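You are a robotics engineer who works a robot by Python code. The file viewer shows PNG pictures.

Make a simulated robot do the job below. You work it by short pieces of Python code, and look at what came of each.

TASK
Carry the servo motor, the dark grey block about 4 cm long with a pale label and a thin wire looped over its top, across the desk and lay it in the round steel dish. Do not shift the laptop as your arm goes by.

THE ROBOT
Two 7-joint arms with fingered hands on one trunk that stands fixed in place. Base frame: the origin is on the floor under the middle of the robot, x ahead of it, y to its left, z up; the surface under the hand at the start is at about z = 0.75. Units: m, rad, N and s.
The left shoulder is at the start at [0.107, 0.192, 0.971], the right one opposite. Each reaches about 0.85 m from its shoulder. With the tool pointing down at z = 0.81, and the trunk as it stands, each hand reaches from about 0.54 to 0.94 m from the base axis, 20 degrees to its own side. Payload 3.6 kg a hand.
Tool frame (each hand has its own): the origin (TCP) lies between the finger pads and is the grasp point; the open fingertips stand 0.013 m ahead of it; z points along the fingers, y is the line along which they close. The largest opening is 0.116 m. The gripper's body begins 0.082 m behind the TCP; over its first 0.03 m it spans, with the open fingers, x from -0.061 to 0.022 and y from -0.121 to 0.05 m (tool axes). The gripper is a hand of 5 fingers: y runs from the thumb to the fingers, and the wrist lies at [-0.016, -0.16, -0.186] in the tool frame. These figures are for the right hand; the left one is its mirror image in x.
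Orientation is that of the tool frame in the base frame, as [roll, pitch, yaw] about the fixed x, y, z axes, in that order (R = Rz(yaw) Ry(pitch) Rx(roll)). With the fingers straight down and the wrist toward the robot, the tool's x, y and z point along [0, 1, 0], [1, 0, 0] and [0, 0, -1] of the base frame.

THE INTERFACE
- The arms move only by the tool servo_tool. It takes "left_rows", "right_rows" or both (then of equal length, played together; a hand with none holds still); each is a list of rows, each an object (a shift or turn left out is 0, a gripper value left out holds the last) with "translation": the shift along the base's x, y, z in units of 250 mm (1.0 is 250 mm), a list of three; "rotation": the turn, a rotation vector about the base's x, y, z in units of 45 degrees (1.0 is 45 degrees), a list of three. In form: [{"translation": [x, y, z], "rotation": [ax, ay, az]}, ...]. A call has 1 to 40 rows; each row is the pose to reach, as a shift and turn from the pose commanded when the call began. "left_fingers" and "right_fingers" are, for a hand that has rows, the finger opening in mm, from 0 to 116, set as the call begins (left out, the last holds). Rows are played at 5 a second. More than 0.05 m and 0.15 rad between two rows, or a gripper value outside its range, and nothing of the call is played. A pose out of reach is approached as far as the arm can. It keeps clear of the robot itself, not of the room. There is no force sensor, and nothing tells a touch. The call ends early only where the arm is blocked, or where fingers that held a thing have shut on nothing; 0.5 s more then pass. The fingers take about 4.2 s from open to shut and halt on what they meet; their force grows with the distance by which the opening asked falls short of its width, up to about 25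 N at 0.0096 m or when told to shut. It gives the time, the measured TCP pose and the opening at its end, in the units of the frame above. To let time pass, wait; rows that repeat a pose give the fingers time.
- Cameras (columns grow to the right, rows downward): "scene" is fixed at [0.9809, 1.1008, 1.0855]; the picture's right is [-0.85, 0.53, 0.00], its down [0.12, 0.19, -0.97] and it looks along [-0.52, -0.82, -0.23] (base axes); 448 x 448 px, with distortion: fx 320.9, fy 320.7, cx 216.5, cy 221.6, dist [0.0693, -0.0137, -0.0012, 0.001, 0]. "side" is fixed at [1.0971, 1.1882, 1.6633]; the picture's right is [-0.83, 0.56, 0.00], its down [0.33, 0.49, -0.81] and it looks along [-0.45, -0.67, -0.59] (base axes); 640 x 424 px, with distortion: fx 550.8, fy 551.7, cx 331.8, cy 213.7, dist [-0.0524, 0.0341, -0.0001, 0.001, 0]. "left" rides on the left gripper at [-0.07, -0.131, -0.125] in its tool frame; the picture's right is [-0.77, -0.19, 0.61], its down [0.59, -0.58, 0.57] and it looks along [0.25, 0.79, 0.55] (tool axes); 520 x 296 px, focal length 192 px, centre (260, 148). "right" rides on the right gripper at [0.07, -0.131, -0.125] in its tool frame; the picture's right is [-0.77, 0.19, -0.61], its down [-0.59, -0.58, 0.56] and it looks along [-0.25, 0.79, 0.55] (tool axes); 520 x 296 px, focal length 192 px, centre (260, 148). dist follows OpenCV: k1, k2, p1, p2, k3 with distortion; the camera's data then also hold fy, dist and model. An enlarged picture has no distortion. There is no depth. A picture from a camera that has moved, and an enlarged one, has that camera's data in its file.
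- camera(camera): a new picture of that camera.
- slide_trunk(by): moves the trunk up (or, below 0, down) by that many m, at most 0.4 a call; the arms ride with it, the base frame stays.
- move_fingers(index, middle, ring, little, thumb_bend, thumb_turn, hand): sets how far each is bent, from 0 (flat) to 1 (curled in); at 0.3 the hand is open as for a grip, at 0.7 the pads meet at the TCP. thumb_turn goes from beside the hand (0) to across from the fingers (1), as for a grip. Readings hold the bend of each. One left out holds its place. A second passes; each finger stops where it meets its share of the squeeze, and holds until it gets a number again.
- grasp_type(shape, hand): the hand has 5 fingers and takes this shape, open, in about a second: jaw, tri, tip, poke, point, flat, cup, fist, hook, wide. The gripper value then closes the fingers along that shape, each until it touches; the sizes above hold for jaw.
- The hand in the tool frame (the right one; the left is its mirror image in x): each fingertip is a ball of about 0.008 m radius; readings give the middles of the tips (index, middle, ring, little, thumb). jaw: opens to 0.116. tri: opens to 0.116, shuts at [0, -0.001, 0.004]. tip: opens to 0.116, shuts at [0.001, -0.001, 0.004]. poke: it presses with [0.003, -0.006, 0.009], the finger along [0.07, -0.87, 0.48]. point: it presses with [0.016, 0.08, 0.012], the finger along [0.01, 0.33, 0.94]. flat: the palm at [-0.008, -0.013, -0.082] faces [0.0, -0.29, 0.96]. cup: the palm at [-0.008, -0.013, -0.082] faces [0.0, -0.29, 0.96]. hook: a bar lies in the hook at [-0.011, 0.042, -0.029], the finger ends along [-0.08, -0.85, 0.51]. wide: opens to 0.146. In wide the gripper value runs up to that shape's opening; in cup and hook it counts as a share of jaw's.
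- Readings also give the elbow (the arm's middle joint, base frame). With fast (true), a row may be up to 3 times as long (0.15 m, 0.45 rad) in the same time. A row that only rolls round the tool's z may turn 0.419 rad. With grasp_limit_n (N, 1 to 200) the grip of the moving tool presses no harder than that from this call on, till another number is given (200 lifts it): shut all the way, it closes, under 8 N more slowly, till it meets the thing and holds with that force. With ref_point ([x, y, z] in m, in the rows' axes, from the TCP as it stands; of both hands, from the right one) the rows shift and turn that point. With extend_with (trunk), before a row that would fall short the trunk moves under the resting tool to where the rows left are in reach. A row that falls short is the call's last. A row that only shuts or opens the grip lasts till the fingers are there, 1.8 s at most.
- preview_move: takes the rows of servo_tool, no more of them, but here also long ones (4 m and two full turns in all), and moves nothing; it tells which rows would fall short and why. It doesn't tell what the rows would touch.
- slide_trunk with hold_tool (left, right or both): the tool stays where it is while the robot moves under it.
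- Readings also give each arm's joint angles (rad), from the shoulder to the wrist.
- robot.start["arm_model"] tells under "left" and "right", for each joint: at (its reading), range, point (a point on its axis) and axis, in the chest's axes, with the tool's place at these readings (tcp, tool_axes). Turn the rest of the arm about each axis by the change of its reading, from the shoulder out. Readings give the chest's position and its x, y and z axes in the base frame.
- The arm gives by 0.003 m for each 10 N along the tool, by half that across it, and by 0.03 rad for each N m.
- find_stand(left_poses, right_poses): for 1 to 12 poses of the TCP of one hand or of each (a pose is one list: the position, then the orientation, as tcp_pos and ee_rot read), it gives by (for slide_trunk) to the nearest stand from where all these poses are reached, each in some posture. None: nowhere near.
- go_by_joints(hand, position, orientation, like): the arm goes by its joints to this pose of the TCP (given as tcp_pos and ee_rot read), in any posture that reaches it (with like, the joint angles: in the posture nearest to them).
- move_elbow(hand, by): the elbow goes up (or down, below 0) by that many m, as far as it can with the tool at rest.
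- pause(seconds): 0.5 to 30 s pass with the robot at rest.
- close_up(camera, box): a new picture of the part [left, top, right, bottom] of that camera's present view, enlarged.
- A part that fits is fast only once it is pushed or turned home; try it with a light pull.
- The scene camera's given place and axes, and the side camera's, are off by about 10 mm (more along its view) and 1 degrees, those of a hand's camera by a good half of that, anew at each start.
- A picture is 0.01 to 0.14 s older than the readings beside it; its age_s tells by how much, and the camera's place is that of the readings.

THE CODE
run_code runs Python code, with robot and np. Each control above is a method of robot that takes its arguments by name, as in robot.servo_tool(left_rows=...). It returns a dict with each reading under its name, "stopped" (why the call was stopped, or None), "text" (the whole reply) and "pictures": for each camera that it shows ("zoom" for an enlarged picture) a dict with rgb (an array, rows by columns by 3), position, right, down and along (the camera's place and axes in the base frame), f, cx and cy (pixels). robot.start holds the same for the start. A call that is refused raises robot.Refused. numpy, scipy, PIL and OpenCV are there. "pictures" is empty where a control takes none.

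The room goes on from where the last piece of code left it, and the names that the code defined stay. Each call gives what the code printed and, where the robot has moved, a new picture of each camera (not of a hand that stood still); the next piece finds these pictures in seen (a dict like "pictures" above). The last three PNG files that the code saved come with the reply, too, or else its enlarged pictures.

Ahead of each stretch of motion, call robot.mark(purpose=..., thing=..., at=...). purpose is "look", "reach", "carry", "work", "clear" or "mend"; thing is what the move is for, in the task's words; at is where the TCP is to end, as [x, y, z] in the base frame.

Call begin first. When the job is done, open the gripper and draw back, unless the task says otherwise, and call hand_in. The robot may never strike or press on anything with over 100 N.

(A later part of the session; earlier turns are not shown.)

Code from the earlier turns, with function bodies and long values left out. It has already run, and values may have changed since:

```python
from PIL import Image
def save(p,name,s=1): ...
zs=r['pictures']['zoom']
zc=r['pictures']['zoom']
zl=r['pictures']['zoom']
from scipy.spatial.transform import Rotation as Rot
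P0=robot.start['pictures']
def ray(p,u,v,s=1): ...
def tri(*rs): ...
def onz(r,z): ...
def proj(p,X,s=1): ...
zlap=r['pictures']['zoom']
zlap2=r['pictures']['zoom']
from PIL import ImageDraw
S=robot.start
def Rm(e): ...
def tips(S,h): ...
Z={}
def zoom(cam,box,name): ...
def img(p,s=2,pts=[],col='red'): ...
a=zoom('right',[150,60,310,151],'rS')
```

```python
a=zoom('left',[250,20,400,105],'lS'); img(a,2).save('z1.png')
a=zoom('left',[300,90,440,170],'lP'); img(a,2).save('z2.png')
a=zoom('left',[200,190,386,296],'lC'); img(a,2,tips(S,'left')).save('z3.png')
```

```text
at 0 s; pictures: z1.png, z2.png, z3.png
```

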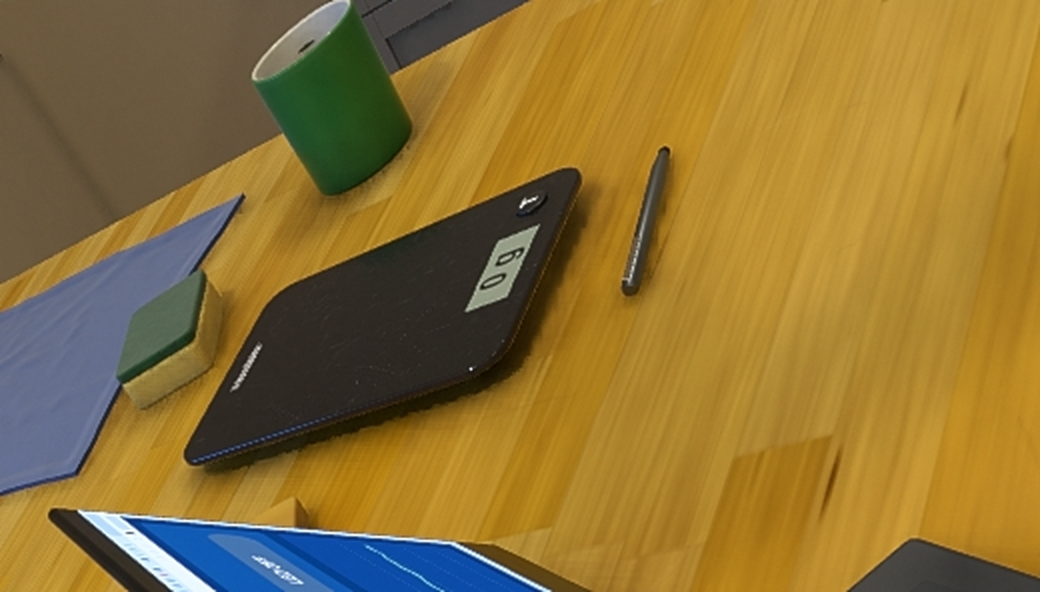

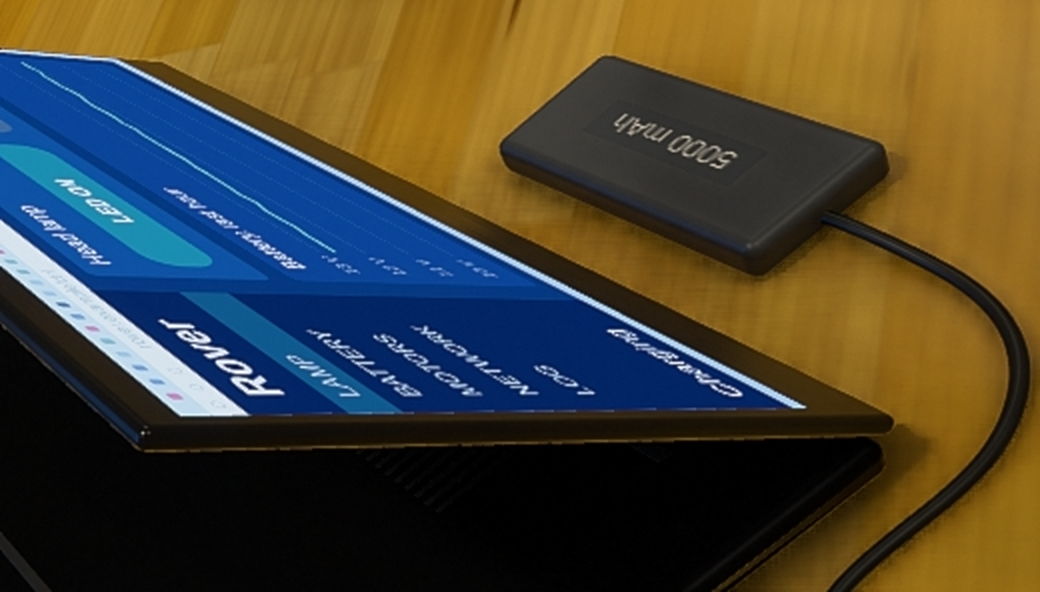

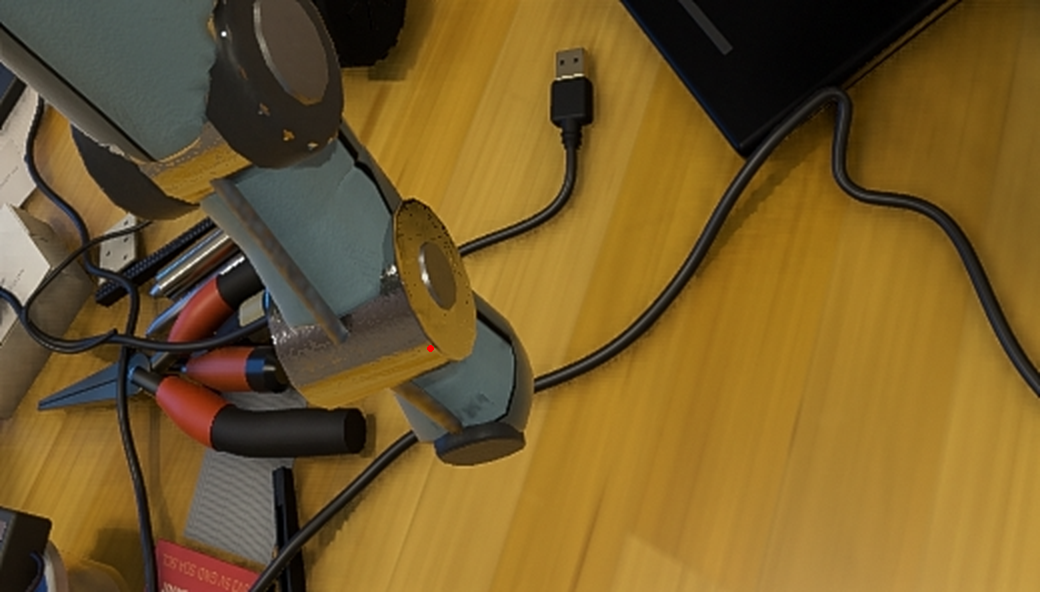

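```python
from scipy.optimize import least_squares
Z.update(zs=zs,zc=zc,zl=zl,zlap=zlap,zlap2=zlap2,L0=P0['left'],R0=P0['right'],S0=P0['side'],C0=P0['scene'])
camof=dict(zs='side',zc='scene',zl='left',zlap='side',zlap2='scene',L0='left',R0='right',S0='side',C0='scene',sR='side',sL='side',cR='scene',cL='scene',sD='side',cD='scene',sS='side',rS='right',lS='left',lP='left',lC='left')
sc={k:2 for k in Z}; sc.update(L0=3,R0=3,S0=1,C0=1)
tr=tips(S,'right'); tl=tips(S,'left')
known=[(tr[0],[('sR',367,720),('cR',263,657),('R0',790,438)]),
(tr[4],[('sR',925,510),('cR',705,622),('R0',724,750)]),
(tr[1],[('R0',821,462)]),
(tl[4],[('sL',885,380),('cL',677,578),('lC',474,392)]),
(tl[3],[('sL',527,608),('cL',413,530)]),
(tl[2],[('sL',452,658),('cL',355,617)]),
(tl[0],[('L0',782,442),('cL',238,622)]),(tl[1],[('L0',748,468)])]
feat={
'd1':[('sS',616,208),('cD',163,712),('rS',506,415),('lS',540,224)],
'd2':[('sS',781,232),('cD',390,736),('rS',391,399),('lS',507,297)],
'd3':[('sS',753,283),('cD',322,775),('rS',373,355),('lS',465,312)],
'd4':[('sS',584,258),('cD',91,750),('rS',488,373),('lS',498,240)],
'pen':[('sS',545,123),('cD',117,678),('rS',620,525),('lS',666,147)],
'corner':[('sD',54,140),('cD',131,264),('R0',1045,692)],
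'lapTn':[('zlap',929,118),('zlap2',757,206),('lP',141,440)],
'lapTf':[('zlap',403,414),('zlap2',241,293),('lS',51,512)],
'lapBf':[('zlap',226,520),('zlap2',86,557),('R0',381,400),('lP',162,62)],
'usb':[('zlap',924,562),('lC',570,49)],
'A':[('zs',440,343),('zc',262,324),('zl',510,424)],
'brownD':[('zs',517,463),('zc',372,384),('zl',403,423)],
'brownA':[('zs',463,349),('zc',289,322),('zl',491,445)],
'red':[('zs',327,479),('zl',817,479),('zc',170,563)],
'rib':[('zs',299,496),('zl',866,473),('zc',134,592)],
'blue1':[('sS',1163,443),('R0',425,304),('zlap',53,706)],
'blue2':[('sS',1244,491),('R0',374,281),('zlap',113,741)],
}
cams=['side','scene','left','right']
def corr(p,c):  # c: camera-frame rotation + translation
    q=dict(p); B=np.array([p['right'],p['down'],p['along']]).T
    B2=B@Rot.from_rotvec(c[:3]).as_matrix()
    q['right'],q['down'],q['along']=B2.T; q['position']=np.array(p['position'])+B@c[3:6]
    return q
def solve(verbose=True):
    names=list(feat)
    x0=np.concatenate([np.zeros(24)]+[tri(*[ray(Z[k],u,v,sc[k]) for k,u,v in feat[n]])[0] for n in names])
    def res(x,lab=False):
        C={c:x[6*i:6*i+6] for i,c in enumerate(cams)}; Q={k:corr(Z[k],C[camof[k]]) for k in camof}
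        r=[];L=[]
        for X,obs in known:
            for k,u,v in obs:
                dist=np.linalg.norm(X-Q[k]['position']); sig=max(2,Q[k]['f']*sc[k]*0.0012/dist)
                e=(proj(Q[k],X,sc[k])-[u,v]); r+=list(e/sig); L.append(('tip',k,e.round(1)))
        for i,n in enumerate(names):
            X=x[24+3*i:27+3*i]
            for k,u,v in feat[n]:
                e=(proj(Q[k],X,sc[k])-[u,v]); r+=list(e/2.5); L.append((n,k,e.round(1)))
        for c in cams:
            f=1 if c in('side','scene') else .6
            r+=list(C[c][:3]/(0.015*f))+list(C[c][3:]/(0.010*f))
        return L if lab else np.array(r)
    s=least_squares(res,x0,loss='soft_l1',x_scale=0.01)
    C={c:s.x[6*i:6*i+6] for i,c in enumerate(cams)}
    F={n:s.x[24+3*i:27+3*i] for i,n in enumerate(names)}
    if verbose:
        print(s.cost)
        for c in cams: print(c,C[c].round(4))
        for n in names: print(n,F[n].round(4))
        print([l for l in res(s.x,True) if np.abs(l[2]).max()>4])
    return C,F
C,F=solve()
Q={k:corr(Z[k],C[camof[k]]) for k in camof}
def T(*obs): return tri(*[ray(Q[k],u,v,sc[k]) for k,u,v in obs])
print('A2',T(('zs',440,343),('zc',260,322)))
print('B2',T(('zs',641,326),('zc',462,316)))
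print('C2',T(('zs',710,458),('zc',565,388)))
print('D2',T(('zs',502,480),('zc',355,395)))
print('Dbot',T(('zs',487,547),('zc',347,490)))
```

```text
15.882331336137423
side [-0.0085 -0.0073  0.0013 -0.0044 -0.0028  0.0024]
scene [ 0.0162 -0.011  -0.0075 -0.0118 -0.003  -0.0166]
left [ 0.0071  0.0003 -0.006  -0.0055 -0.0026  0.0005]
right [ 0.     -0.0082 -0.0017  0.0021 -0.0018 -0.0123]
d1 [0.928  0.1626 0.7678]
d2 [0.8857 0.2053 0.7679]
d3 [0.9024 0.2227 0.7678]
d4 [0.9448 0.1802 0.7679]
pen [0.9319 0.0896 0.7536]
corner [ 0.8823 -0.3829  0.7493]
lapTn [0.3918 0.3961 0.9163]
lapTf [0.6877 0.4375 0.917 ]
lapBf [0.7074 0.3041 0.7672]
usb [0.457  0.4904 0.7556]
A [0.3739 0.7323 0.8142]
brownD [0.3839 0.7588 0.8151]
brownA [0.372  0.7359 0.8151]
red [0.368  0.7148 0.7589]
rib [0.3687 0.7102 0.751 ]
blue1 [0.8151 0.349  0.7513]
blue2 [0.8027 0.3815 0.7513]
[('tip', 'R0', array([ 1.8, -4.4])), ('tip', 'cL', array([1.3, 4.1])), ('tip', 'lC', array([ -4.7, -10.6])), ('tip', 'sL', array([ 4.5, -0.4])), ('red', 'zc', array([-7.7, -0.6]))]
A2 (array([0.3731, 0.7318, 0.8138]), [0.0004, 0.0004])
B2 (array([0.3417, 0.7494, 0.8147]), [0.0001, 0.0001])
C2 (array([0.3552, 0.7758, 0.8142]), [0.0001, 0.0001])
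D2 (array([0.3883, 0.7591, 0.814 ]), [0.0005, 0.0005])
Dbot (array([0.3871, 0.7591, 0.7963]), [0.0005, 0.0005])
at 0 s; pictures: none, as the robot has not moved
```

```python
def addzoom(cam,box,name):
    zoom(cam,box,name); camof[name]=cam; sc[name]=2; Q[name]=corr(Z[name],C[cam]); return Q[name]
def circfit(obs,x0):
    def res(x):
        r=[]
        for k,u,v in obs:
            th=np.linspace(0,2*np.pi,1440)
            Pn=np.c_[x[0]+x[3]*np.cos(th),x[1]+x[3]*np.sin(th),np.full_like(th,x[2])]
            o,d=ray(Q[k],u,v,sc[k]); r.append(np.linalg.norm(np.cross(Pn-o,d),axis=1).min())
        return np.array(r)*1000
    s=least_squares(res,x0,diff_step=1e-4,x_scale=0.01); return s.x.round(4),s.fun.round(1)
print('dish',circfit([('sD',318,420),('sD',976,330),('sD',740,192),('sD',560,558),('sD',450,255),('sD',850,487),('cD',220,298),('cD',738,255),('cD',560,213),('cD',400,339)],[0.78,-0.2,0.79,0.075]))
for z in (0.755,0.76,0.765): print(onz(ray(Q['sD'],673,470,2),z))
print('tub',circfit([('zs',700,335),('zs',820,408),('zs',700,627),('zs',600,605),('zs',530,555),('zc',600,400),('zc',685,438),('zc',600,549),('zc',480,535),('zc',380,500)],[0.35,0.76,0.795,0.035]))
img(addzoom('side',[440,250,640,424],'sRoll')).save('z1.png')
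img(addzoom('scene',[268,180,448,360],'cRoll')).save('z2.png')
img(addzoom('left',[60,200,229,296],'lRoll')).save('z3.png')
```

```text
dish (array([ 0.8037, -0.1345,  0.7909,  0.0751]), array([0.5, 0.2, 0.1, 0.1, 0.8, 0.4, 0.1, 0.6, 0.7, 0.9]))
[ 0.8015 -0.1436  0.755 ]
[ 0.8031 -0.1363  0.76  ]
[ 0.8048 -0.129   0.765 ]
tub (array([0.347 , 0.7643, 0.7949, 0.035 ]), array([0.1, 0.6, 0.3, 0.3, 0.8, 0.9, 0.4, 0. , 0.8, 0.5]))
at 0 s; pictures: z1.png, z2.png, z3.png
```

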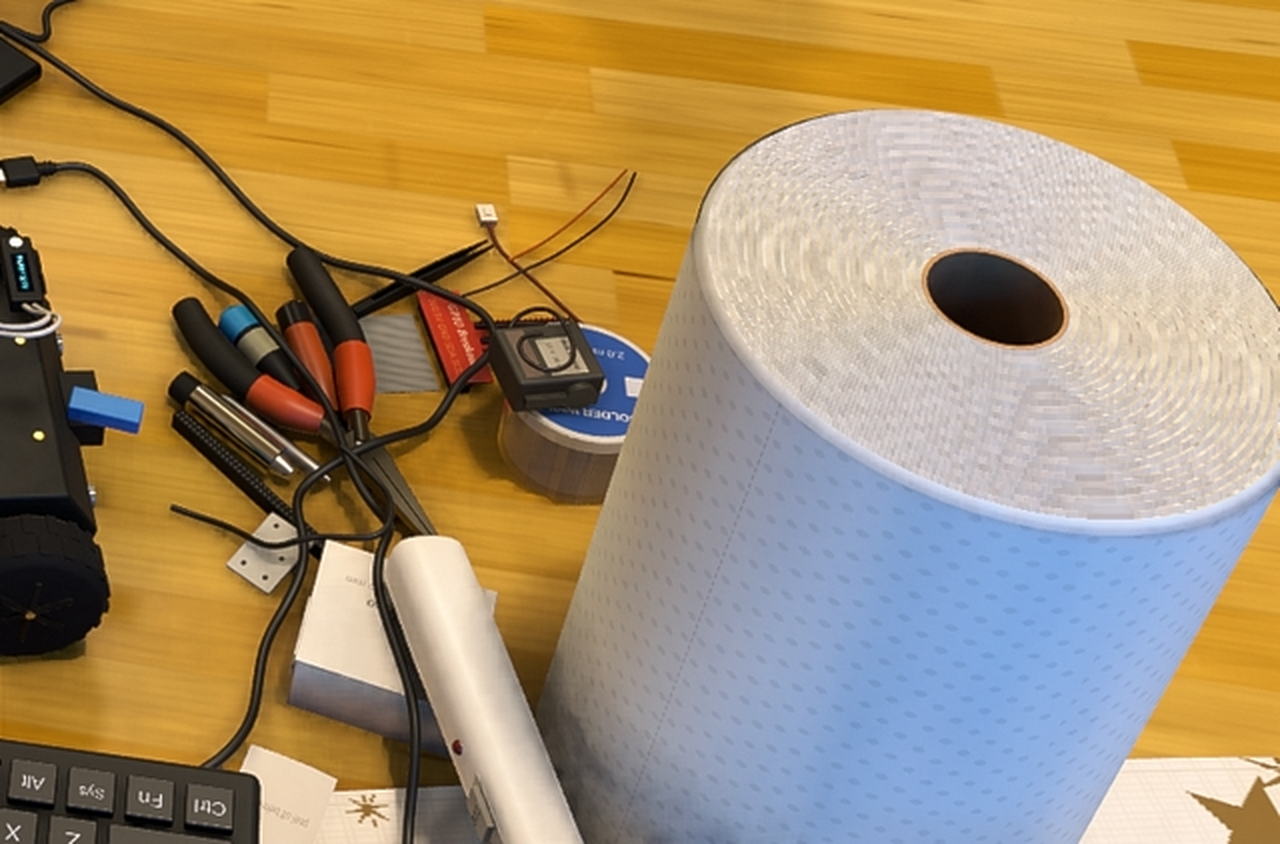

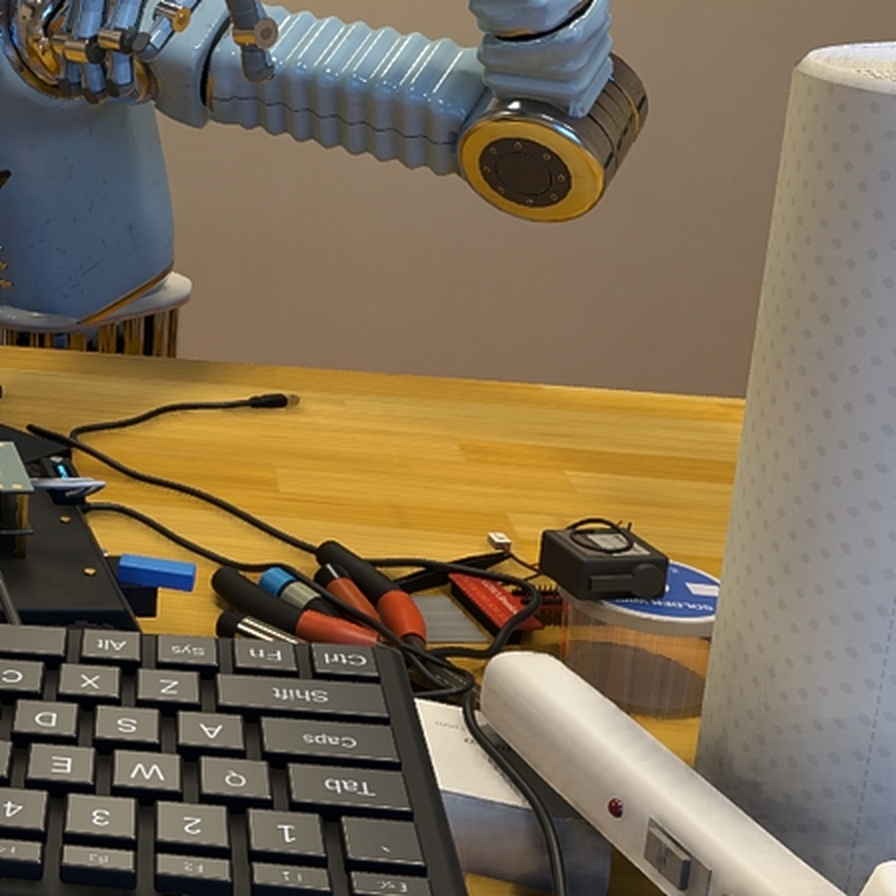

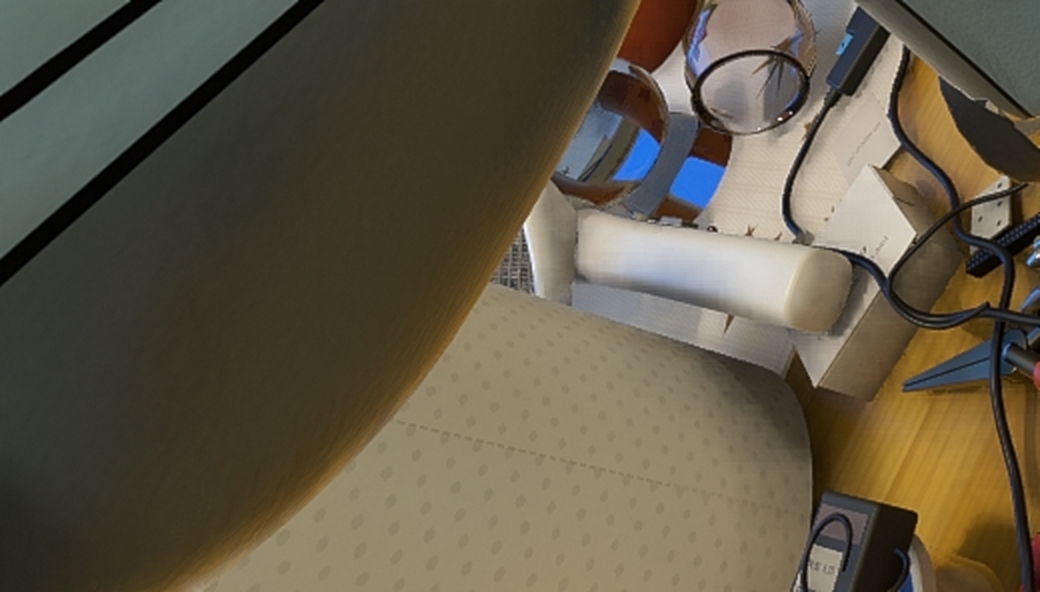

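```python
print('roll',circfit([('sRoll',697,235),('sRoll',780,130),('sRoll',900,109),('sRoll',1100,158),('sRoll',1250,270),('sRoll',1120,530),('sRoll',900,480),('sRoll',770,385),('cRoll',795,68),('cRoll',890,90),('cRoll',880,42)],[0.45,0.92,1.0,0.09]))
for uv in [(800,390),(813,480),(805,540)]: print(onz(ray(Q['lRoll'],*uv,2),0.75))
print('handle end',T(('sRoll',425,548),('cRoll',520,675),('lRoll',820,290)))
print('box corner',T(('sRoll',496,592),('lRoll',817,388)))
print('pliers end',T(('sRoll',303,258),('cRoll',328,552),('lC',358,432)))
print('cable', T(('zs',432,360),('zc',245,490)))
print('rover', T(('zlap',934,775),('zlap2',786,584)))
print('table edge',onz(ray(Q['S0'],300,200),.75),onz(ray(Q['S0'],600,232),.75))
def Rtool(az,tilt=0,side=0):
    # az: heading of tool y (thumb->fingers) in deg; tilt>0: about tool x
    R0=np.array([[0,1,0],[1,0,0],[0,0,-1.]]).T
    return Rot.from_euler('z',az,degrees=True).as_matrix()@R0@Rot.from_euler('xy',[tilt,side],degrees=True).as_matrix()
def pose(p,R): return [float(x) for x in list(p)+list(Rot.from_matrix(R).as_euler('xyz'))]
for az in (62,-28,152):
    print(az,robot.find_stand(left_poses=[pose([0.3645,0.754,0.81],Rtool(az))])['text'])
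for az in (0,-25,-50,-80):
    print(az,robot.find_stand(left_poses=[pose([0.80,-0.135,0.778],Rtool(az))])['text'])
```

```text
roll (array([0.4185, 0.9288, 1.0332, 0.0909]), array([0.4, 0.7, 0. , 0.5, 0.2, 0.2, 0.5, 0.7, 1.3, 0.7, 1.8]))
[0.4787 0.862  0.75  ]
[0.4365 0.8473 0.75  ]
[0.4152 0.849  0.75  ]
handle end (array([0.4751, 0.7899, 0.8011]), [0.0005, 0.0004, 0.0009])
box corner (array([0.4518, 0.812 , 0.7799]), [0.0002, 0.0002])
pliers end (array([0.3669, 0.6197, 0.7586]), [0.0015, 0.0011, 0.0006])
cable (array([0.3324, 0.707 , 0.7615]), [0.0005, 0.0005])
rover (array([0.5905, 0.6506, 0.8494]), [0.0002, 0.0002])
table edge [0.4647 0.0521 0.75  ] [-0.1238  0.6263  0.75  ]
62 by: 0.0
-28 by: None
152 by: None
0 by: None
-25 by: None
-50 by: None
-80 by: None
at 0 s; pictures: scene, side
```

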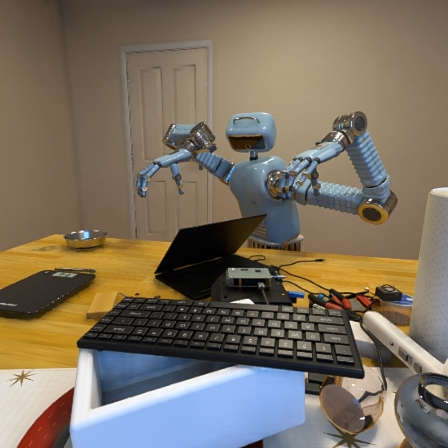

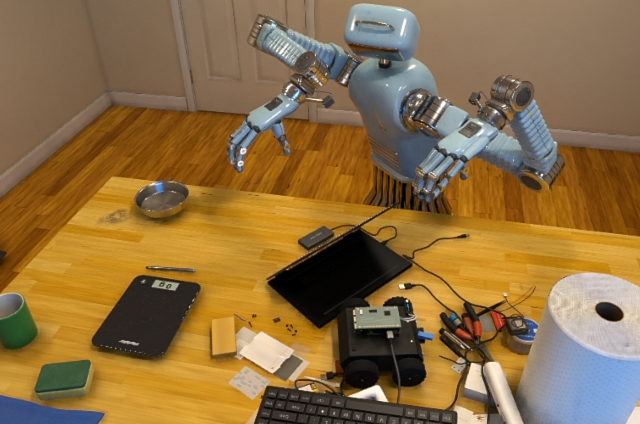

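```python
AM=S['arm_model']
def fk(h,q,st=None):
    st=st or S
    m=AM[h]; R=np.eye(3); t=np.zeros(3); pts=[]
    for i in range(7):
        p=np.array(m['point'][i]); a=np.array(m['axis'][i]); a/=np.linalg.norm(a)
        pts.append(R@p+t)
        Ri=Rot.from_rotvec(a*(q[i]-m['at'][i])).as_matrix()
        t=R@(p-Ri@p)+t; R=R@Ri
    Cx=np.array(st['chest axes']).T; c=np.array(st['chest position'])
    return Cx@(R@np.array(m['tcp'])+t)+c, Cx@R@np.array(m['tool_axes']).T, np.array([Cx@p+c for p in pts])
def ik(h,p,R,q0,w=0.003,st=None):
    rg=np.array(AM[h]['range']); q0=np.clip(q0,rg[:,0]+0.03,rg[:,1]-0.03)
    def res(q):
        a,b,_=fk(h,q,st); return np.r_[(a-p),0.3*Rot.from_matrix(b@R.T).as_rotvec(),w*(q-q0)]
    s=least_squares(res,q0,bounds=(rg[:,0]+0.02,rg[:,1]-0.02)); return s.x,np.linalg.norm(s.fun[:6])
print(fk('left',S['left_joint angles'])[2].round(3)); print(fk('right',S['right_joint angles'])[2].round(3))
for az in (-10,-25,-40):
  for tilt in (0,5,10,15,20):
    R=Rtool(az,-tilt)
    p=np.array([0.797,-0.132,0.777])
    q,e=ik('left',p,R,np.array([1.8,0.3,1.0,0.8,0,-1,0]))
    print(az,tilt,R[:,2].round(2),q.round(2),round(e,4),robot.find_stand(left_poses=[pose(p,R)])['text'])
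```

```text
[[0.115 0.124 0.966]
 [0.107 0.192 0.97 ]
 [0.075 0.277 0.948]
 [0.011 0.486 0.922]
 [0.059 0.502 1.004]
 [0.167 0.475 1.165]
 [0.208 0.475 1.129]]
[[ 0.115 -0.125  0.966]
 [ 0.138 -0.183  0.993]
 [ 0.218 -0.194  1.04 ]
 [ 0.409 -0.193  1.151]
 [ 0.435 -0.1    1.16 ]
 [ 0.438  0.095  1.15 ]
 [ 0.479  0.095  1.113]]
-10 0 [ 0.  0. -1.] [ 1.63 -0.33  0.52  0.83 -0.56 -1.11  0.15] 0.0001 by: None
-10 5 [ 0.09 -0.02 -1.  ] [ 1.54 -0.38  0.5   0.96 -0.59 -1.05  0.11] 0.0001 by: -0.1
-10 10 [ 0.17 -0.03 -0.98] [ 1.43 -0.38  0.37  1.06 -0.55 -1.    0.14] 0.0001 by: -0.1
-10 15 [ 0.25 -0.04 -0.97] [ 1.34 -0.38  0.29  1.13 -0.54 -0.93  0.16] 0.0001 by: -0.1
-10 20 [ 0.34 -0.06 -0.94] [ 1.26 -0.38  0.22  1.19 -0.54 -0.84  0.19] 0.0001 by: -0.1
-25 0 [ 0.  0. -1.] [ 1.62 -0.28  0.57  0.86 -0.3  -1.13 -0.22] 0.0001 by: -0.1
-25 5 [ 0.08 -0.04 -1.  ] [ 1.53 -0.32  0.55  0.99 -0.28 -1.08 -0.26] 0.0001 by: -0.1
-25 10 [ 0.16 -0.07 -0.98] [ 1.45 -0.35  0.52  1.09 -0.24 -1.02 -0.31] 0.0001 by: -0.1
-25 15 [ 0.23 -0.11 -0.97] [ 1.37 -0.38  0.49  1.17 -0.2  -0.95 -0.35] 0.0001 by: -0.1
-25 20 [ 0.31 -0.14 -0.94] [ 1.29 -0.38  0.43  1.23 -0.13 -0.86 -0.37] 0.0001 by: -0.1
-40 0 [ 0.  0. -1.] [ 1.67 -0.18  0.64  0.73 -0.07 -1.15 -0.54] 0.0 by: None
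-40 5 [ 0.07 -0.06 -1.  ] [ 1.57 -0.22  0.6   0.88 -0.   -1.14 -0.58] 0.0001 by: -0.1
-40 10 [ 0.13 -0.11 -0.98] [ 1.49 -0.25  0.57  0.99  0.07 -1.1  -0.63] 0.0001 by: -0.1
-40 15 [ 0.2  -0.17 -0.97] [ 1.42 -0.26  0.54  1.07  0.15 -1.05 -0.67] 0.0001 by: -0.1
-40 20 [ 0.26 -0.22 -0.94] [ 1.35 -0.27  0.51  1.13  0.24 -0.99 -0.72] 0.0001 by: 0.0
at 0 s; pictures: scene, side
```

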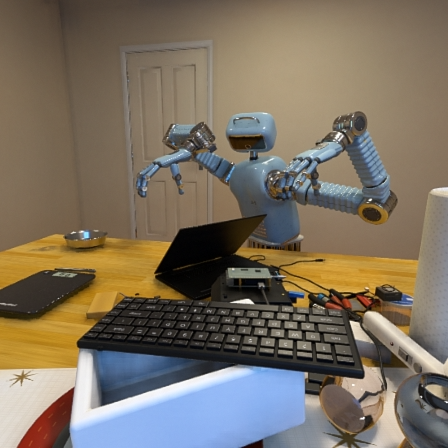

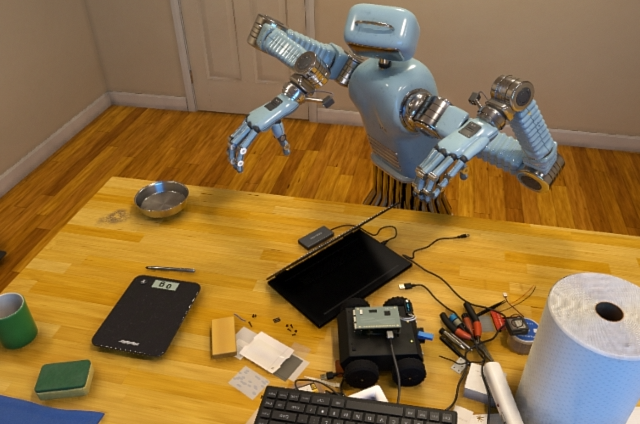

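```python
cur={h:(np.array(S[h+'_tcp_pos']),Rm(S[h+'_ee_rot'])) for h in ('left','right')}
def rows(h,poses):
    p0,R0=cur[h]
    return [dict(translation=[float(x) for x in (np.array(p)-p0)/0.25],rotation=[float(x) for x in Rot.from_matrix(R@R0.T).as_rotvec()/(np.pi/4)]) for p,R in poses]
G=np.array([0.3645,0.754,0.81])
for az,tilt in [(-25,0),(-25,8),(-35,8),(-35,15),(-45,15)]:
    Lp=[([0.35,0.72,0.90],Rtool(62,-5)),(G,Rtool(62,-5)),([0.35,0.70,1.0],Rtool(60,-5)),([0.62,0.45,1.04],Rtool(25,-5)),([0.72,0.1,1.0],Rtool(-10,-tilt)),([0.78,-0.12,0.86],Rtool(az,-tilt)),([0.795,-0.131,0.777],Rtool(az,-tilt))]
    Rp=[([0.6,-0.2,0.98],Rtool(-10))]+[([0.45,-0.45,0.98],Rtool(-15))]*6
    r=robot.preview_move(left_rows=rows('left',Lp),right_rows=rows('right',Rp)); print(az,tilt,r['text'])
print(r.keys())
```

```text
-25 0 left hand would fall short: row 5, 6, 7 (row 5: joint 2 at its end (1 is at the shoulder); short by 0.056 m and 0.087 rad; another posture of the arm reaches the last pose; with extend_with the robot looks for a place from which the rows are in reach)
left fingertips at the last pose, as now bent (base frame): [[0.85, -0.168, 0.772], [0.858, -0.15, 0.772], [0.865, -0.134, 0.777], [0.872, -0.12, 0.797], [0.733, -0.103, 0.773]]
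right fingertips at the last pose, as now bent (base frame): [[0.516, -0.458, 0.975], [0.511, -0.477, 0.975], [0.506, -0.494, 0.98], [0.502, -0.509, 1.0], [0.385, -0.433, 0.976]]
-25 8 left hand would fall short: row 5, 6, 7 (row 5: joint 2 at its end (1 is at the shoulder); short by 0.021 m and 0.035 rad; another posture of the arm reaches the last pose; with extend_with the robot looks for a place from which the rows are in reach)
left fingertips at the last pose, as now bent (base frame): [[0.85, -0.168, 0.782], [0.858, -0.15, 0.781], [0.865, -0.134, 0.786], [0.869, -0.118, 0.806], [0.734, -0.104, 0.764]]
right fingertips at the last pose, as now bent (base frame): [[0.516, -0.458, 0.975], [0.511, -0.477, 0.975], [0.506, -0.494, 0.98], [0.502, -0.509, 1.0], [0.385, -0.433, 0.976]]
-35 8 left hand would fall short: row 5, 6, 7 (row 5: joint 2 at its end (1 is at the shoulder); short by 0.021 m and 0.035 rad; another posture of the arm reaches the last pose; with extend_with the robot looks for a place from which the rows are in reach)
left fingertips at the last pose, as now bent (base frame): [[0.843, -0.177, 0.782], [0.853, -0.161, 0.781], [0.863, -0.146, 0.786], [0.87, -0.131, 0.806], [0.74, -0.094, 0.764]]
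right fingertips at the last pose, as now bent (base frame): [[0.516, -0.458, 0.975], [0.511, -0.477, 0.975], [0.506, -0.494, 0.98], [0.502, -0.509, 1.0], [0.385, -0.433, 0.976]]
-35 15 left hand would fall short: row 6, 7 (row 6: joint 2 at its end (1 is at the shoulder); short by 0.261 m and 0.436 rad; another posture of the arm reaches the last pose; with extend_with the robot looks for a place from which the rows are in reach)
left fingertips at the last pose, as now bent (base frame): [[0.842, -0.176, 0.79], [0.853, -0.161, 0.79], [0.862, -0.145, 0.794], [0.867, -0.129, 0.814], [0.741, -0.095, 0.756]]
right fingertips at the last pose, as now bent (base frame): [[0.516, -0.458, 0.975], [0.511, -0.477, 0.975], [0.506, -0.494, 0.98], [0.502, -0.509, 1.0], [0.385, -0.433, 0.976]]
-45 15 left hand would fall short: row 6, 7 (row 6: joint 2 at its end (1 is at the shoulder); short by 0.258 m and 0.576 rad; another posture of the arm reaches the last pose; with extend_with the robot looks for a place from which the rows are in reach)
left fingertips at the last pose, as now bent (base frame): [[0.833, -0.184, 0.79], [0.847, -0.17, 0.79], [0.858, -0.157, 0.794], [0.866, -0.142, 0.814], [0.748, -0.087, 0.756]]
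right fingertips at the last pose, as now bent (base frame): [[0.516, -0.458, 0.975], [0.511, -0.477, 0.975], [0.506, -0.494, 0.98], [0.502, -0.509, 1.0], [0.385, -0.433, 0.976]]
dict_keys(['stopped', 'text', 'left hand would fall short', 'left fingertips at the last pose, as now bent (base frame)', 'right fingertips at the last pose, as now bent (base frame)', 'pictures'])
at 0 s; pictures: scene, side
```

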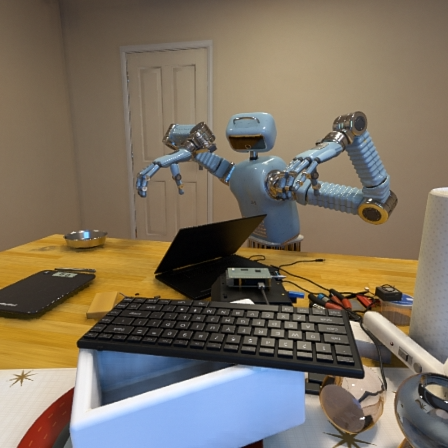

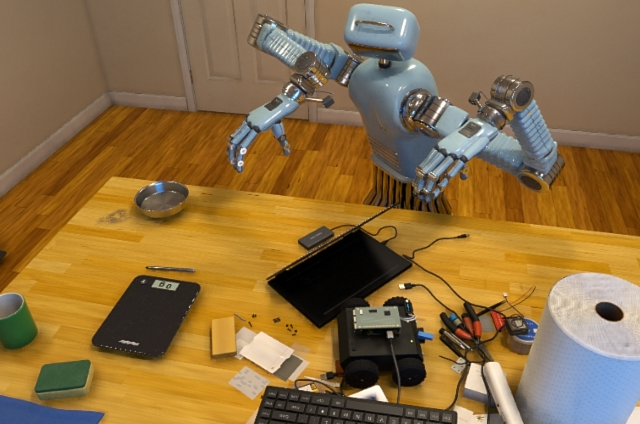

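```python
def swivel(pts):
    s,e,w=pts[1],pts[3],pts[5]; a=(w-s)/np.linalg.norm(w-s)
    up=np.array([0,0,1.])-a[2]*a; up/=np.linalg.norm(up); out=np.cross(up,a)
    v=e-s; return np.degrees(np.arctan2(v@up,v@out))
def iks(p,R,sw,q0,st=None,h='left'):
    def res(q):
        a,b,pts=fk(h,q,st); return np.r_[(a-p),0.3*Rot.from_matrix(b@R.T).as_rotvec(),0.002*(swivel(pts)-sw)]
    s=least_squares(res,q0); return s.x,np.linalg.norm(s.fun)
q0=np.array(S['left_joint angles']); print(swivel(fk('left',q0)[2]))
Lp=[cur['left'],([0.35,0.72,0.90],Rtool(62,-5)),(G,Rtool(62,-5)),([0.37,0.70,1.0],Rtool(58,-5)),([0.66,0.48,1.0],Rtool(25,-5)),([0.78,0.15,0.97],Rtool(-5,-5)),([0.79,-0.12,0.86],Rtool(-28,-5)),([0.795,-0.131,0.777],Rtool(-28,-5))]
for p,R in Lp:
    print(np.round(p,2)); q0,_=iks(np.array(p),R,0,q0); q=q0
    for sw in (-40,-20,0,20,40,60,80):
        q,e=iks(np.array(p),R,sw,q); print('   ',sw,q.round(2),fk('left',q)[2][3].round(3),round(e,4))
```

```text
-50.6419448155044
[0.33 0.46 0.98]
    -40 [-0.63  1.16  1.79  2.09  1.84 -1.55  0.09] [-0.023  0.476  0.95 ] 0.0
    -20 [-1.02  1.08  1.87  2.1   2.   -1.25 -0.01] [-0.074  0.447  1.013] 0.0
    0 [-1.37  0.98  1.9   2.11  2.22 -0.97 -0.2 ] [-0.1    0.406  1.087] 0.0
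    20 [-1.71  0.88  1.89  2.12  2.56 -0.75 -0.51] [-0.095  0.359  1.163] 0.0
    40 [-2.03  0.79  1.85  2.12  3.08 -0.64 -0.99] [-0.06   0.312  1.231] 0.0
    60 [-2.34  0.72  1.78  2.13  3.62 -0.71 -1.51] [0.003 0.27  1.282] 0.0
    80 [-2.65  0.67  1.69  2.13  4.01 -0.92 -1.87] [0.084 0.24  1.309] 0.0
[0.35 0.72 0.9 ]
    -40 [-0.25  1.16  1.27  1.8   0.72 -1.55  0.59] [0.045 0.488 0.889] 0.0
    -20 [-0.63  1.24  1.33  1.79  0.89 -1.34  0.79] [0.002 0.487 0.955] 0.0
    0 [-1.06  1.29  1.44  1.78  1.02 -1.1   0.97] [-0.016  0.475  1.03 ] 0.0
    20 [-1.52  1.31  1.57  1.78  1.11 -0.84  1.14] [-0.01   0.456  1.106] 0.0
    40 [-1.98  1.29  1.71  1.78  1.16 -0.57  1.34] [0.023 0.429 1.173] 0.0
    60 [-2.4   1.23  1.81  1.79  1.07 -0.31  1.64] [0.077 0.4   1.223] 0.0
    80 [-2.79  1.16  1.87  1.8  -0.01 -0.12  2.93] [0.145 0.372 1.25 ] 0.0
[0.36 0.75 0.81]
    -40 [-0.15  1.04  1.08  1.69  0.6  -1.33  0.55] [0.051 0.474 0.844] 0.0
    -20 [-0.45  1.17  1.04  1.68  0.74 -1.16  0.78] [0.016 0.485 0.907] 0.0
    0 [-0.79  1.3   1.06  1.66  0.84 -0.96  1.  ] [0.004 0.488 0.979] 0.0
    20 [-1.21  1.41  1.16  1.65  0.9  -0.75  1.23] [0.015 0.482 1.051] 0.0
    40 [-1.74  1.49  1.39  1.64  0.88 -0.53  1.53] [0.05  0.469 1.115] 0.0
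    60 [-2.36  1.5   1.71  1.64  0.63 -0.33  2.03] [0.104 0.45  1.163] 0.0
    80 [-2.92  1.43  1.95  1.65 -0.11 -0.25  3.01] [0.17  0.429 1.188] 0.0
[0.37 0.7  1.  ]
    -40 [-0.32  1.41  1.45  1.66  0.88 -1.66  0.55] [0.072 0.503 0.962] 0.0
    -20 [-0.84  1.41  1.65  1.66  1.08 -1.43  0.71] [0.027 0.491 1.019] 0.0
    0 [-1.33  1.36  1.83  1.67  1.26 -1.17  0.82] [0.002 0.468 1.086] 0.0
    20 [-1.77  1.28  1.94  1.68  1.43 -0.9   0.9 ] [0.002 0.435 1.153] 0.0
    40 [-2.14  1.18  1.98  1.69  1.63 -0.61  0.91] [0.027 0.397 1.213] 0.0
    60 [-2.46  1.07  1.97  1.7   1.97 -0.34  0.77] [0.073 0.359 1.257] 0.0
    80 [-2.77  0.97  1.92  1.71  3.17 -0.16 -0.23] [0.135 0.324 1.281] 0.0
[0.66 0.48 1.  ]
    -40 [-1.97  2.44  3.11  1.45  0.78 -1.52  0.49] [0.276 0.447 0.983] 0.0
    -20 [-1.84  2.22  2.73  1.45  1.02 -1.33  0.64] [0.244 0.463 1.032] 0.0
    0 [-1.1   2.09  1.76  1.41  1.26 -1.13  0.73] [0.221 0.46  1.082] 0.0
    20 [-0.14  2.17  0.57  1.44  1.51 -0.93  0.78] [0.208 0.442 1.13 ] 0.0
    40 [ 0.08  2.38  0.1   1.45  1.79 -0.69  0.75] [0.205 0.405 1.178] 0.0
    60 [ 0.07  2.6  -0.16  1.45  2.2  -0.47  0.57] [0.215 0.356 1.214] 0.0
    80 [-0.02  2.82 -0.37  1.45  2.93 -0.33  0.06] [0.237 0.302 1.233] 0.0
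[0.78 0.15 0.97]
    -40 [-1.49  2.98  2.68  1.2   0.74 -1.37  0.42] [0.395 0.295 0.98 ] 0.0
    -20 [-1.35  2.83  2.32  1.19  0.98 -1.22  0.55] [0.383 0.32  1.021] 0.0
    0 [-1.13  2.73  1.9   1.19  1.23 -1.04  0.65] [0.369 0.328 1.066] 0.0
    20 [-0.88  2.72  1.44  1.19  1.49 -0.85  0.7 ] [0.354 0.32  1.11 ] 0.0
    40 [-0.64  2.78  0.99  1.19  1.8  -0.66  0.68] [0.341 0.297 1.149] 0.0
    60 [-0.46  2.91  0.6   1.2   2.21 -0.48  0.52] [0.33  0.26  1.179] 0.0
    80 [-0.37  3.08  0.27  1.21  2.88 -0.36  0.11] [0.324 0.213 1.196] 0.0
[ 0.79 -0.12  0.86]
    -40 [-1.37  3.49  2.54  0.71  0.76 -0.97  0.2 ] [0.408 0.131 0.961] 0.0
    -20 [-1.28  3.41  2.21  0.7   1.03 -0.87  0.3 ] [0.411 0.144 0.983] 0.0
    0 [-1.17  3.36  1.88  0.7   1.31 -0.76  0.37] [0.41  0.149 1.008] 0.0
    20 [-1.06  3.34  1.54  0.7   1.63 -0.64  0.38] [0.407 0.145 1.033] 0.0
    40 [-0.94  3.37  1.2   0.7   2.   -0.52  0.33] [0.401 0.134 1.055] 0.0
    60 [-0.84  3.42  0.87  0.71  2.47 -0.43  0.17] [0.392 0.117 1.071] 0.0
    80 [-0.76  3.51  0.54  0.71  3.06 -0.38 -0.12] [0.382 0.094 1.08 ] 0.0
[ 0.8  -0.13  0.78]
    -40 [-1.45  3.57  2.49  0.6   0.73 -0.79  0.19] [0.4   0.115 0.929] 0.0
    -20 [-1.38  3.5   2.17  0.59  0.99 -0.71  0.29] [0.405 0.124 0.947] 0.0
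    0 [-1.29  3.46  1.84  0.59  1.27 -0.62  0.36] [0.407 0.127 0.966] 0.0
    20 [-1.19  3.45  1.5   0.59  1.58 -0.52  0.38] [0.407 0.123 0.985] 0.0
    40 [-1.09  3.48  1.17  0.59  1.96 -0.42  0.34] [0.404 0.114 1.002] 0.0
    60 [-1.    3.53  0.84  0.59  2.44 -0.33  0.18] [0.399 0.1   1.015] 0.0
    80 [-0.94  3.6   0.52  0.6   3.07 -0.29 -0.14] [0.393 0.082 1.022] 0.0
at 0 s; pictures: none, as the robot has not moved
```

```python
from scipy.interpolate import PchipInterpolator, CubicSpline
def path(way,n=None,step=0.035,rstep=0.10,ease=True):
    # way: list of (x,y,z,az,tilt[,side])
    W=np.array([list(w)+[0]*(6-len(w)) for w in way],float)
    d=np.r_[0,np.cumsum(np.maximum(np.linalg.norm(np.diff(W[:,:3],axis=0),axis=1),1e-4))]
    f=PchipInterpolator(d,W); s=np.linspace(0,d[-1],600); V=f(s)
    cost=np.r_[0,np.cumsum(np.maximum(np.linalg.norm(np.diff(V[:,:3],axis=0),axis=1)/step,np.radians(np.linalg.norm(np.diff(V[:,3:],axis=0),axis=1))/rstep))]
    if n is None: n=int(np.ceil(cost[-1]))+(3 if ease else 0)
    v=np.ones(n)
    if ease and n>=6: v[:2]=[.35,.7]; v[-3:]=[.75,.5,.25]
    u=np.cumsum(v)/v.sum()*cost[-1]
    out=f(np.interp(u,cost,s))
    return [(o[:3],Rtool(o[3],-o[4],o[5])) for o in out]
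def jac(h,q,st=None):
    p,R,_=fk(h,q,st); J=np.zeros((6,7))
    for i in range(7):
        dq=q.copy(); dq[i]+=1e-5; p2,R2,_=fk(h,dq,st); J[:3,i]=(p2-p)/1e-5; J[3:,i]=Rot.from_matrix(R2@R.T).as_rotvec()/1e-5
    return p,R,J
def sim(h,poses,q,st=None):
    q=np.array(q,float); out=[]
    for p,R in poses:
        for g in (.34,.5,1,1):
            a,b,J=jac(h,q,st); q=q+g*np.linalg.pinv(J)@np.r_[p-a,Rot.from_matrix(R@b.T).as_rotvec()]
        out.append(q.copy())
    return out
lap=np.linspace(F['lapTn'],F['lapTf'],30)
def clear(pts):
    A=np.vstack([np.linspace(pts[i],pts[i+1],10) for i in range(1,6)]); return np.linalg.norm(A[:,None]-lap[None],axis=2).min()
reach=path([(*cur['left'][0],0,0),(0.345,0.66,0.94,45,3),(0.3645,0.754,0.86,62,4),(0.3645,0.754,0.809,62,4)],n=10,ease=False)
qr=sim('left',reach,S['left_joint angles']); print(qr[-1].round(2),fk('left',qr[-1])[2][3].round(3))
carryW=[(0.3645,0.754,0.809,62,4),(0.368,0.75,0.86,61,4),(0.50,0.68,0.93,50,4),(0.64,0.54,1.02,33,4),(0.73,0.36,1.05,14,4),(0.77,0.15,1.02,-6,4),(0.785,-0.06,0.92,-23,4),(0.795,-0.131,0.83,-28,4),(0.795,-0.131,0.777,-28,4)]
carry=path(carryW,n=26,ease=False)
qc=sim('left',carry,qr[-1])
for (p,R),q in zip(carry,qc):
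    pts=fk('left',q)[2]; print(p.round(2),q.round(2),pts[3].round(3),round(swivel(pts)),round(clear(pts),3))
Rp=path([(*cur['right'][0],0,0),(0.6,-0.2,0.98,-10,0),(0.45,-0.45,0.98,-15,0)],n=10,ease=False); Rp=Rp+[Rp[-1]]*26
print(robot.preview_move(left_rows=rows('left',reach+carry),right_rows=rows('right',Rp))['text'])
```

```text
[-0.42  1.16  1.04  1.66  0.75 -1.18  0.75] [0.02  0.485 0.903]
[0.37 0.75 0.86] [-0.45  1.23  1.15  1.65  0.82 -1.26  0.7 ] [0.027 0.491 0.924] -24 0.27
[0.4  0.73 0.89] [-0.42  1.32  1.17  1.63  0.87 -1.31  0.69] [0.048 0.498 0.944] -23 0.267
[0.44 0.71 0.91] [-0.38  1.42  1.11  1.6   0.91 -1.31  0.72] [0.074 0.503 0.963] -20 0.253
[0.48 0.69 0.92] [-0.34  1.53  1.04  1.55  0.97 -1.28  0.74] [0.1   0.505 0.985] -16 0.242
[0.52 0.67 0.94] [-0.31  1.64  0.98  1.51  1.04 -1.26  0.76] [0.124 0.502 1.01 ] -12 0.239
[0.55 0.64 0.96] [-0.29  1.76  0.94  1.46  1.12 -1.23  0.76] [0.147 0.495 1.037] -7 0.24
[0.58 0.61 0.98] [-0.29  1.88  0.9   1.4   1.22 -1.19  0.75] [0.168 0.484 1.066] -1 0.246
[0.61 0.58 1.  ] [-0.31  2.    0.88  1.34  1.33 -1.14  0.74] [0.189 0.469 1.091] 4 0.25
[0.64 0.54 1.02] [-0.34  2.11  0.88  1.29  1.43 -1.09  0.72] [0.208 0.452 1.112] 10 0.254
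[0.67 0.5  1.03] [-0.38  2.2   0.89  1.24  1.52 -1.05  0.69] [0.227 0.434 1.128] 15 0.257
[0.69 0.46 1.04] [-0.42  2.3   0.92  1.2   1.6  -1.02  0.65] [0.246 0.416 1.14 ] 19 0.26
[0.71 0.42 1.05] [-0.46  2.38  0.95  1.16  1.67 -0.99  0.62] [0.263 0.397 1.148] 22 0.258
[0.73 0.37 1.05] [-0.49  2.46  0.98  1.13  1.72 -0.97  0.59] [0.278 0.379 1.154] 24 0.257
[0.74 0.32 1.05] [-0.51  2.52  1.01  1.13  1.76 -0.94  0.57] [0.29  0.363 1.157] 27 0.256
[0.75 0.28 1.04] [-0.54  2.58  1.04  1.13  1.79 -0.91  0.56] [0.303 0.347 1.159] 29 0.256
[0.76 0.23 1.04] [-0.57  2.65  1.07  1.12  1.82 -0.87  0.55] [0.316 0.33  1.159] 31 0.256
[0.77 0.18 1.03] [-0.6   2.72  1.1   1.11  1.85 -0.84  0.54] [0.328 0.311 1.157] 32 0.256
[0.77 0.13 1.02] [-0.63  2.79  1.13  1.09  1.87 -0.8   0.53] [0.341 0.29  1.154] 34 0.257
[0.78 0.09 1.  ] [-0.66  2.87  1.15  1.07  1.88 -0.77  0.52] [0.352 0.269 1.148] 35 0.259
[0.78 0.04 0.98] [-0.7   2.95  1.17  1.04  1.89 -0.73  0.51] [0.364 0.246 1.139] 37 0.261
[ 0.78 -0.    0.96] [-0.75  3.04  1.19  0.99  1.89 -0.69  0.5 ] [0.376 0.222 1.127] 38 0.264
[ 0.78 -0.04  0.93] [-0.8   3.13  1.21  0.92  1.9  -0.65  0.47] [0.386 0.196 1.109] 38 0.268
[ 0.79 -0.08  0.9 ] [-0.87  3.24  1.24  0.81  1.92 -0.62  0.42] [0.395 0.166 1.085] 37 0.273
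[ 0.79 -0.11  0.87] [-0.95  3.37  1.28  0.65  1.94 -0.6   0.32] [0.401 0.133 1.052] 35 0.281
[ 0.8  -0.13  0.83] [-1.04  3.46  1.29  0.55  1.95 -0.55  0.26] [0.402 0.113 1.02 ] 34 0.285
[ 0.8  -0.13  0.78] [-1.12  3.49  1.26  0.54  1.92 -0.47  0.29] [0.404 0.111 0.995] 35 0.281
left hand would fall short: row 26, 27, 28, 29, 30, 31, 32, 33, 34, 35, 36 (row 26: joint 2 at its end (1 is at the shoulder); short by 0.023 m and 0.035 rad; another posture of the arm reaches the last pose; with extend_with the robot looks for a place from which the rows are in reach)
left fingertips at the last pose, as now bent (base frame): [[0.848, -0.171, 0.777], [0.857, -0.154, 0.777], [0.865, -0.138, 0.782], [0.871, -0.123, 0.802], [0.735, -0.101, 0.768]]
right fingertips at the last pose, as now bent (base frame): [[0.516, -0.458, 0.975], [0.511, -0.477, 0.975], [0.506, -0.494, 0.98], [0.502, -0.509, 1.0], [0.385, -0.433, 0.976]]
at 0 s; pictures: scene, side
```

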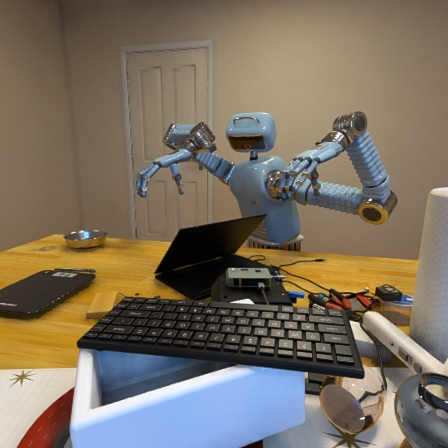

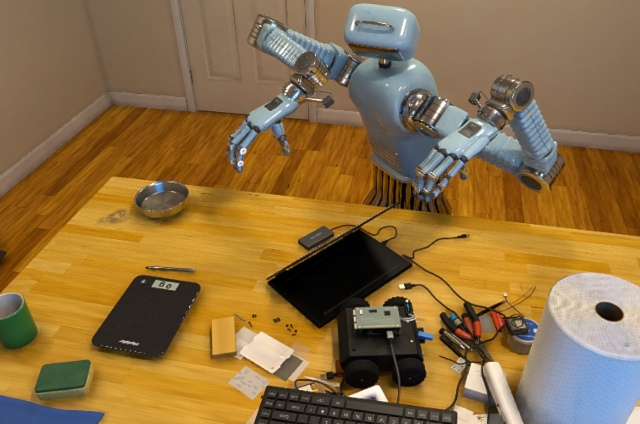

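```python
qs=np.array(S['left_joint angles'])
def flip(q): q=q.copy(); q[0]+=np.pi; q[1]=np.pi-q[1]; q[2]-=np.pi; return q
def show_joint(qa,qb,n=11):
    for t in np.linspace(0,1,n):
        p,R,pts=fk('left',qa+(qb-qa)*t); print('    ',p.round(3),'z',R[:,2].round(2),'y',R[:,1].round(2),'elb',pts[3].round(3))
for pre,sw in [(([0.35,0.72,0.90],Rtool(58,-4)),-20),(([0.35,0.72,0.90],Rtool(58,-4)),0),(([0.38,0.70,0.93],Rtool(55,-4)),-15)]:
    q,e=iks(np.array(pre[0]),pre[1],sw,qr[-1]); q,e=iks(np.array(pre[0]),pre[1],sw,flip(q)); print(pre[0],sw,q.round(2),e)
    show_joint(qs,q)
    qq=sim('left',[(G,Rtool(62,-4))]+carry,q)
    print('   q1max',np.max([x[0] for x in qq]).round(2),'end',qq[-1].round(2),'clear',min(clear(fk('left',x)[2]) for x in qq).round(3))
```

```text
[0.35, 0.72, 0.9] -20 [ 2.44  2.61 -1.78  1.78  0.98 -1.23  0.65] 3.635293796228701e-11
     [0.328 0.46  0.979] z [ 0.  0. -1.] y [1. 0. 0.] elb [0.011 0.486 0.922]
     [0.407 0.42  0.971] z [-0.01 -0.02 -1.  ] y [ 0.99 -0.13 -0.01] elb [0.085 0.502 0.925]
     [0.469 0.38  0.976] z [-0.02  0.04 -1.  ] y [ 0.98 -0.2  -0.03] elb [0.145 0.504 0.951]
     [0.513 0.356 0.99 ] z [-0.01  0.15 -0.99] y [ 0.98 -0.2  -0.04] elb [0.182 0.498 0.993]
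     [0.542 0.36  1.014] z [ 0.    0.28 -0.96] y [ 0.99 -0.12 -0.03] elb [0.194 0.488 1.039]
     [0.553 0.397 1.046] z [ 0.02  0.39 -0.92] y [1.   0.02 0.03] elb [0.18  0.479 1.079]
     [0.54  0.462 1.08 ] z [ 0.01  0.45 -0.89] y [0.97 0.21 0.12] elb [0.146 0.472 1.104]
     [0.499 0.544 1.1  ] z [-0.    0.46 -0.89] y [0.89 0.41 0.21] elb [0.101 0.469 1.106]
     [0.438 0.629 1.084] z [-0.01  0.39 -0.92] y [0.76 0.6  0.24] elb [0.054 0.469 1.082]
     [0.379 0.695 1.016] z [ 0.    0.25 -0.97] y [0.62 0.76 0.2 ] elb [0.019 0.468 1.033]
     [0.35 0.72 0.9 ] z [ 0.04  0.06 -1.  ] y [0.53 0.85 0.07] elb [0.004 0.464 0.965]
   q1max 2.6 end [ 2.07  0.44 -1.87  0.99  1.38 -0.46  0.87] clear 0.241
[0.35, 0.72, 0.9] 0 [ 2.03  2.57 -1.69  1.79  1.14 -0.99  0.8 ] 8.259222967655267e-13
     [0.328 0.46  0.979] z [ 0.  0. -1.] y [1. 0. 0.] elb [0.011 0.486 0.922]
     [0.406 0.419 0.966] z [-0.02 -0.04 -1.  ] y [ 0.99 -0.12 -0.02] elb [0.078 0.501 0.927]
     [0.467 0.377 0.961] z [-0.05 -0.02 -1.  ] y [ 0.98 -0.19 -0.05] elb [0.134 0.505 0.95 ]
     [0.512 0.349 0.961] z [-0.07  0.06 -1.  ] y [ 0.98 -0.19 -0.08] elb [0.172 0.5   0.987]
     [0.545 0.347 0.966] z [-0.07  0.16 -0.98] y [ 0.99 -0.13 -0.1 ] elb [0.189 0.492 1.029]
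     [0.563 0.377 0.979] z [-0.07  0.25 -0.97] y [ 1.   -0.   -0.07] elb [0.184 0.482 1.069]
     [0.564 0.435 0.999] z [-0.06  0.31 -0.95] y [ 0.99  0.17 -0.01] elb [0.159 0.473 1.1  ]
     [0.539 0.514 1.018] z [-0.06  0.33 -0.94] y [0.93 0.36 0.07] elb [0.12  0.467 1.115]
     [0.487 0.6   1.019] z [-0.04  0.3  -0.95] y [0.82 0.55 0.14] elb [0.073 0.462 1.11 ]
     [0.417 0.675 0.983] z [-0.02  0.21 -0.98] y [0.68 0.72 0.14] elb [0.026 0.459 1.083]
     [0.35 0.72 0.9 ] z [ 0.04  0.06 -1.  ] y [0.53 0.85 0.07] elb [-0.011  0.454  1.034]
   q1max 2.26 end [ 1.93  0.46 -1.55  0.99  1.17 -0.62  0.78] clear 0.206
[0.38, 0.7, 0.93] -15 [ 2.32  2.52 -1.69  1.79  1.07 -1.22  0.69] 1.761948253313437e-12
     [0.328 0.46  0.979] z [ 0.  0. -1.] y [1. 0. 0.] elb [0.011 0.486 0.922]
     [0.404 0.42  0.969] z [-0.01 -0.03 -1.  ] y [ 0.99 -0.12 -0.01] elb [0.081 0.501 0.923]
     [0.464 0.38  0.97 ] z [-0.03  0.01 -1.  ] y [ 0.98 -0.2  -0.03] elb [0.14  0.504 0.946]
     [0.509 0.353 0.98 ] z [-0.04  0.1  -0.99] y [ 0.98 -0.2  -0.06] elb [0.18  0.499 0.984]
     [0.539 0.351 0.996] z [-0.03  0.21 -0.98] y [ 0.99 -0.14 -0.06] elb [0.196 0.491 1.027]
     [0.555 0.379 1.021] z [-0.02  0.31 -0.95] y [ 1.   -0.01 -0.02] elb [0.189 0.482 1.067]
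     [0.552 0.435 1.049] z [-0.01  0.37 -0.93] y [0.99 0.16 0.05] elb [0.162 0.475 1.095]
     [0.524 0.51  1.071] z [-0.02  0.38 -0.92] y [0.92 0.36 0.13] elb [0.122 0.472 1.105]
     [0.475 0.591 1.067] z [-0.01  0.34 -0.94] y [0.82 0.55 0.18] elb [0.078 0.472 1.092]
     [0.42  0.661 1.021] z [ 0.    0.23 -0.97] y [0.68 0.71 0.17] elb [0.04  0.472 1.055]
     [0.38 0.7  0.93] z [ 0.04  0.06 -1.  ] y [0.57 0.82 0.07] elb [0.016 0.471 0.999]
   q1max 2.46 end [ 2.02  0.45 -1.75  0.99  1.3  -0.52  0.84] clear 0.23
at 0 s; pictures: none, as the robot has not moved
```

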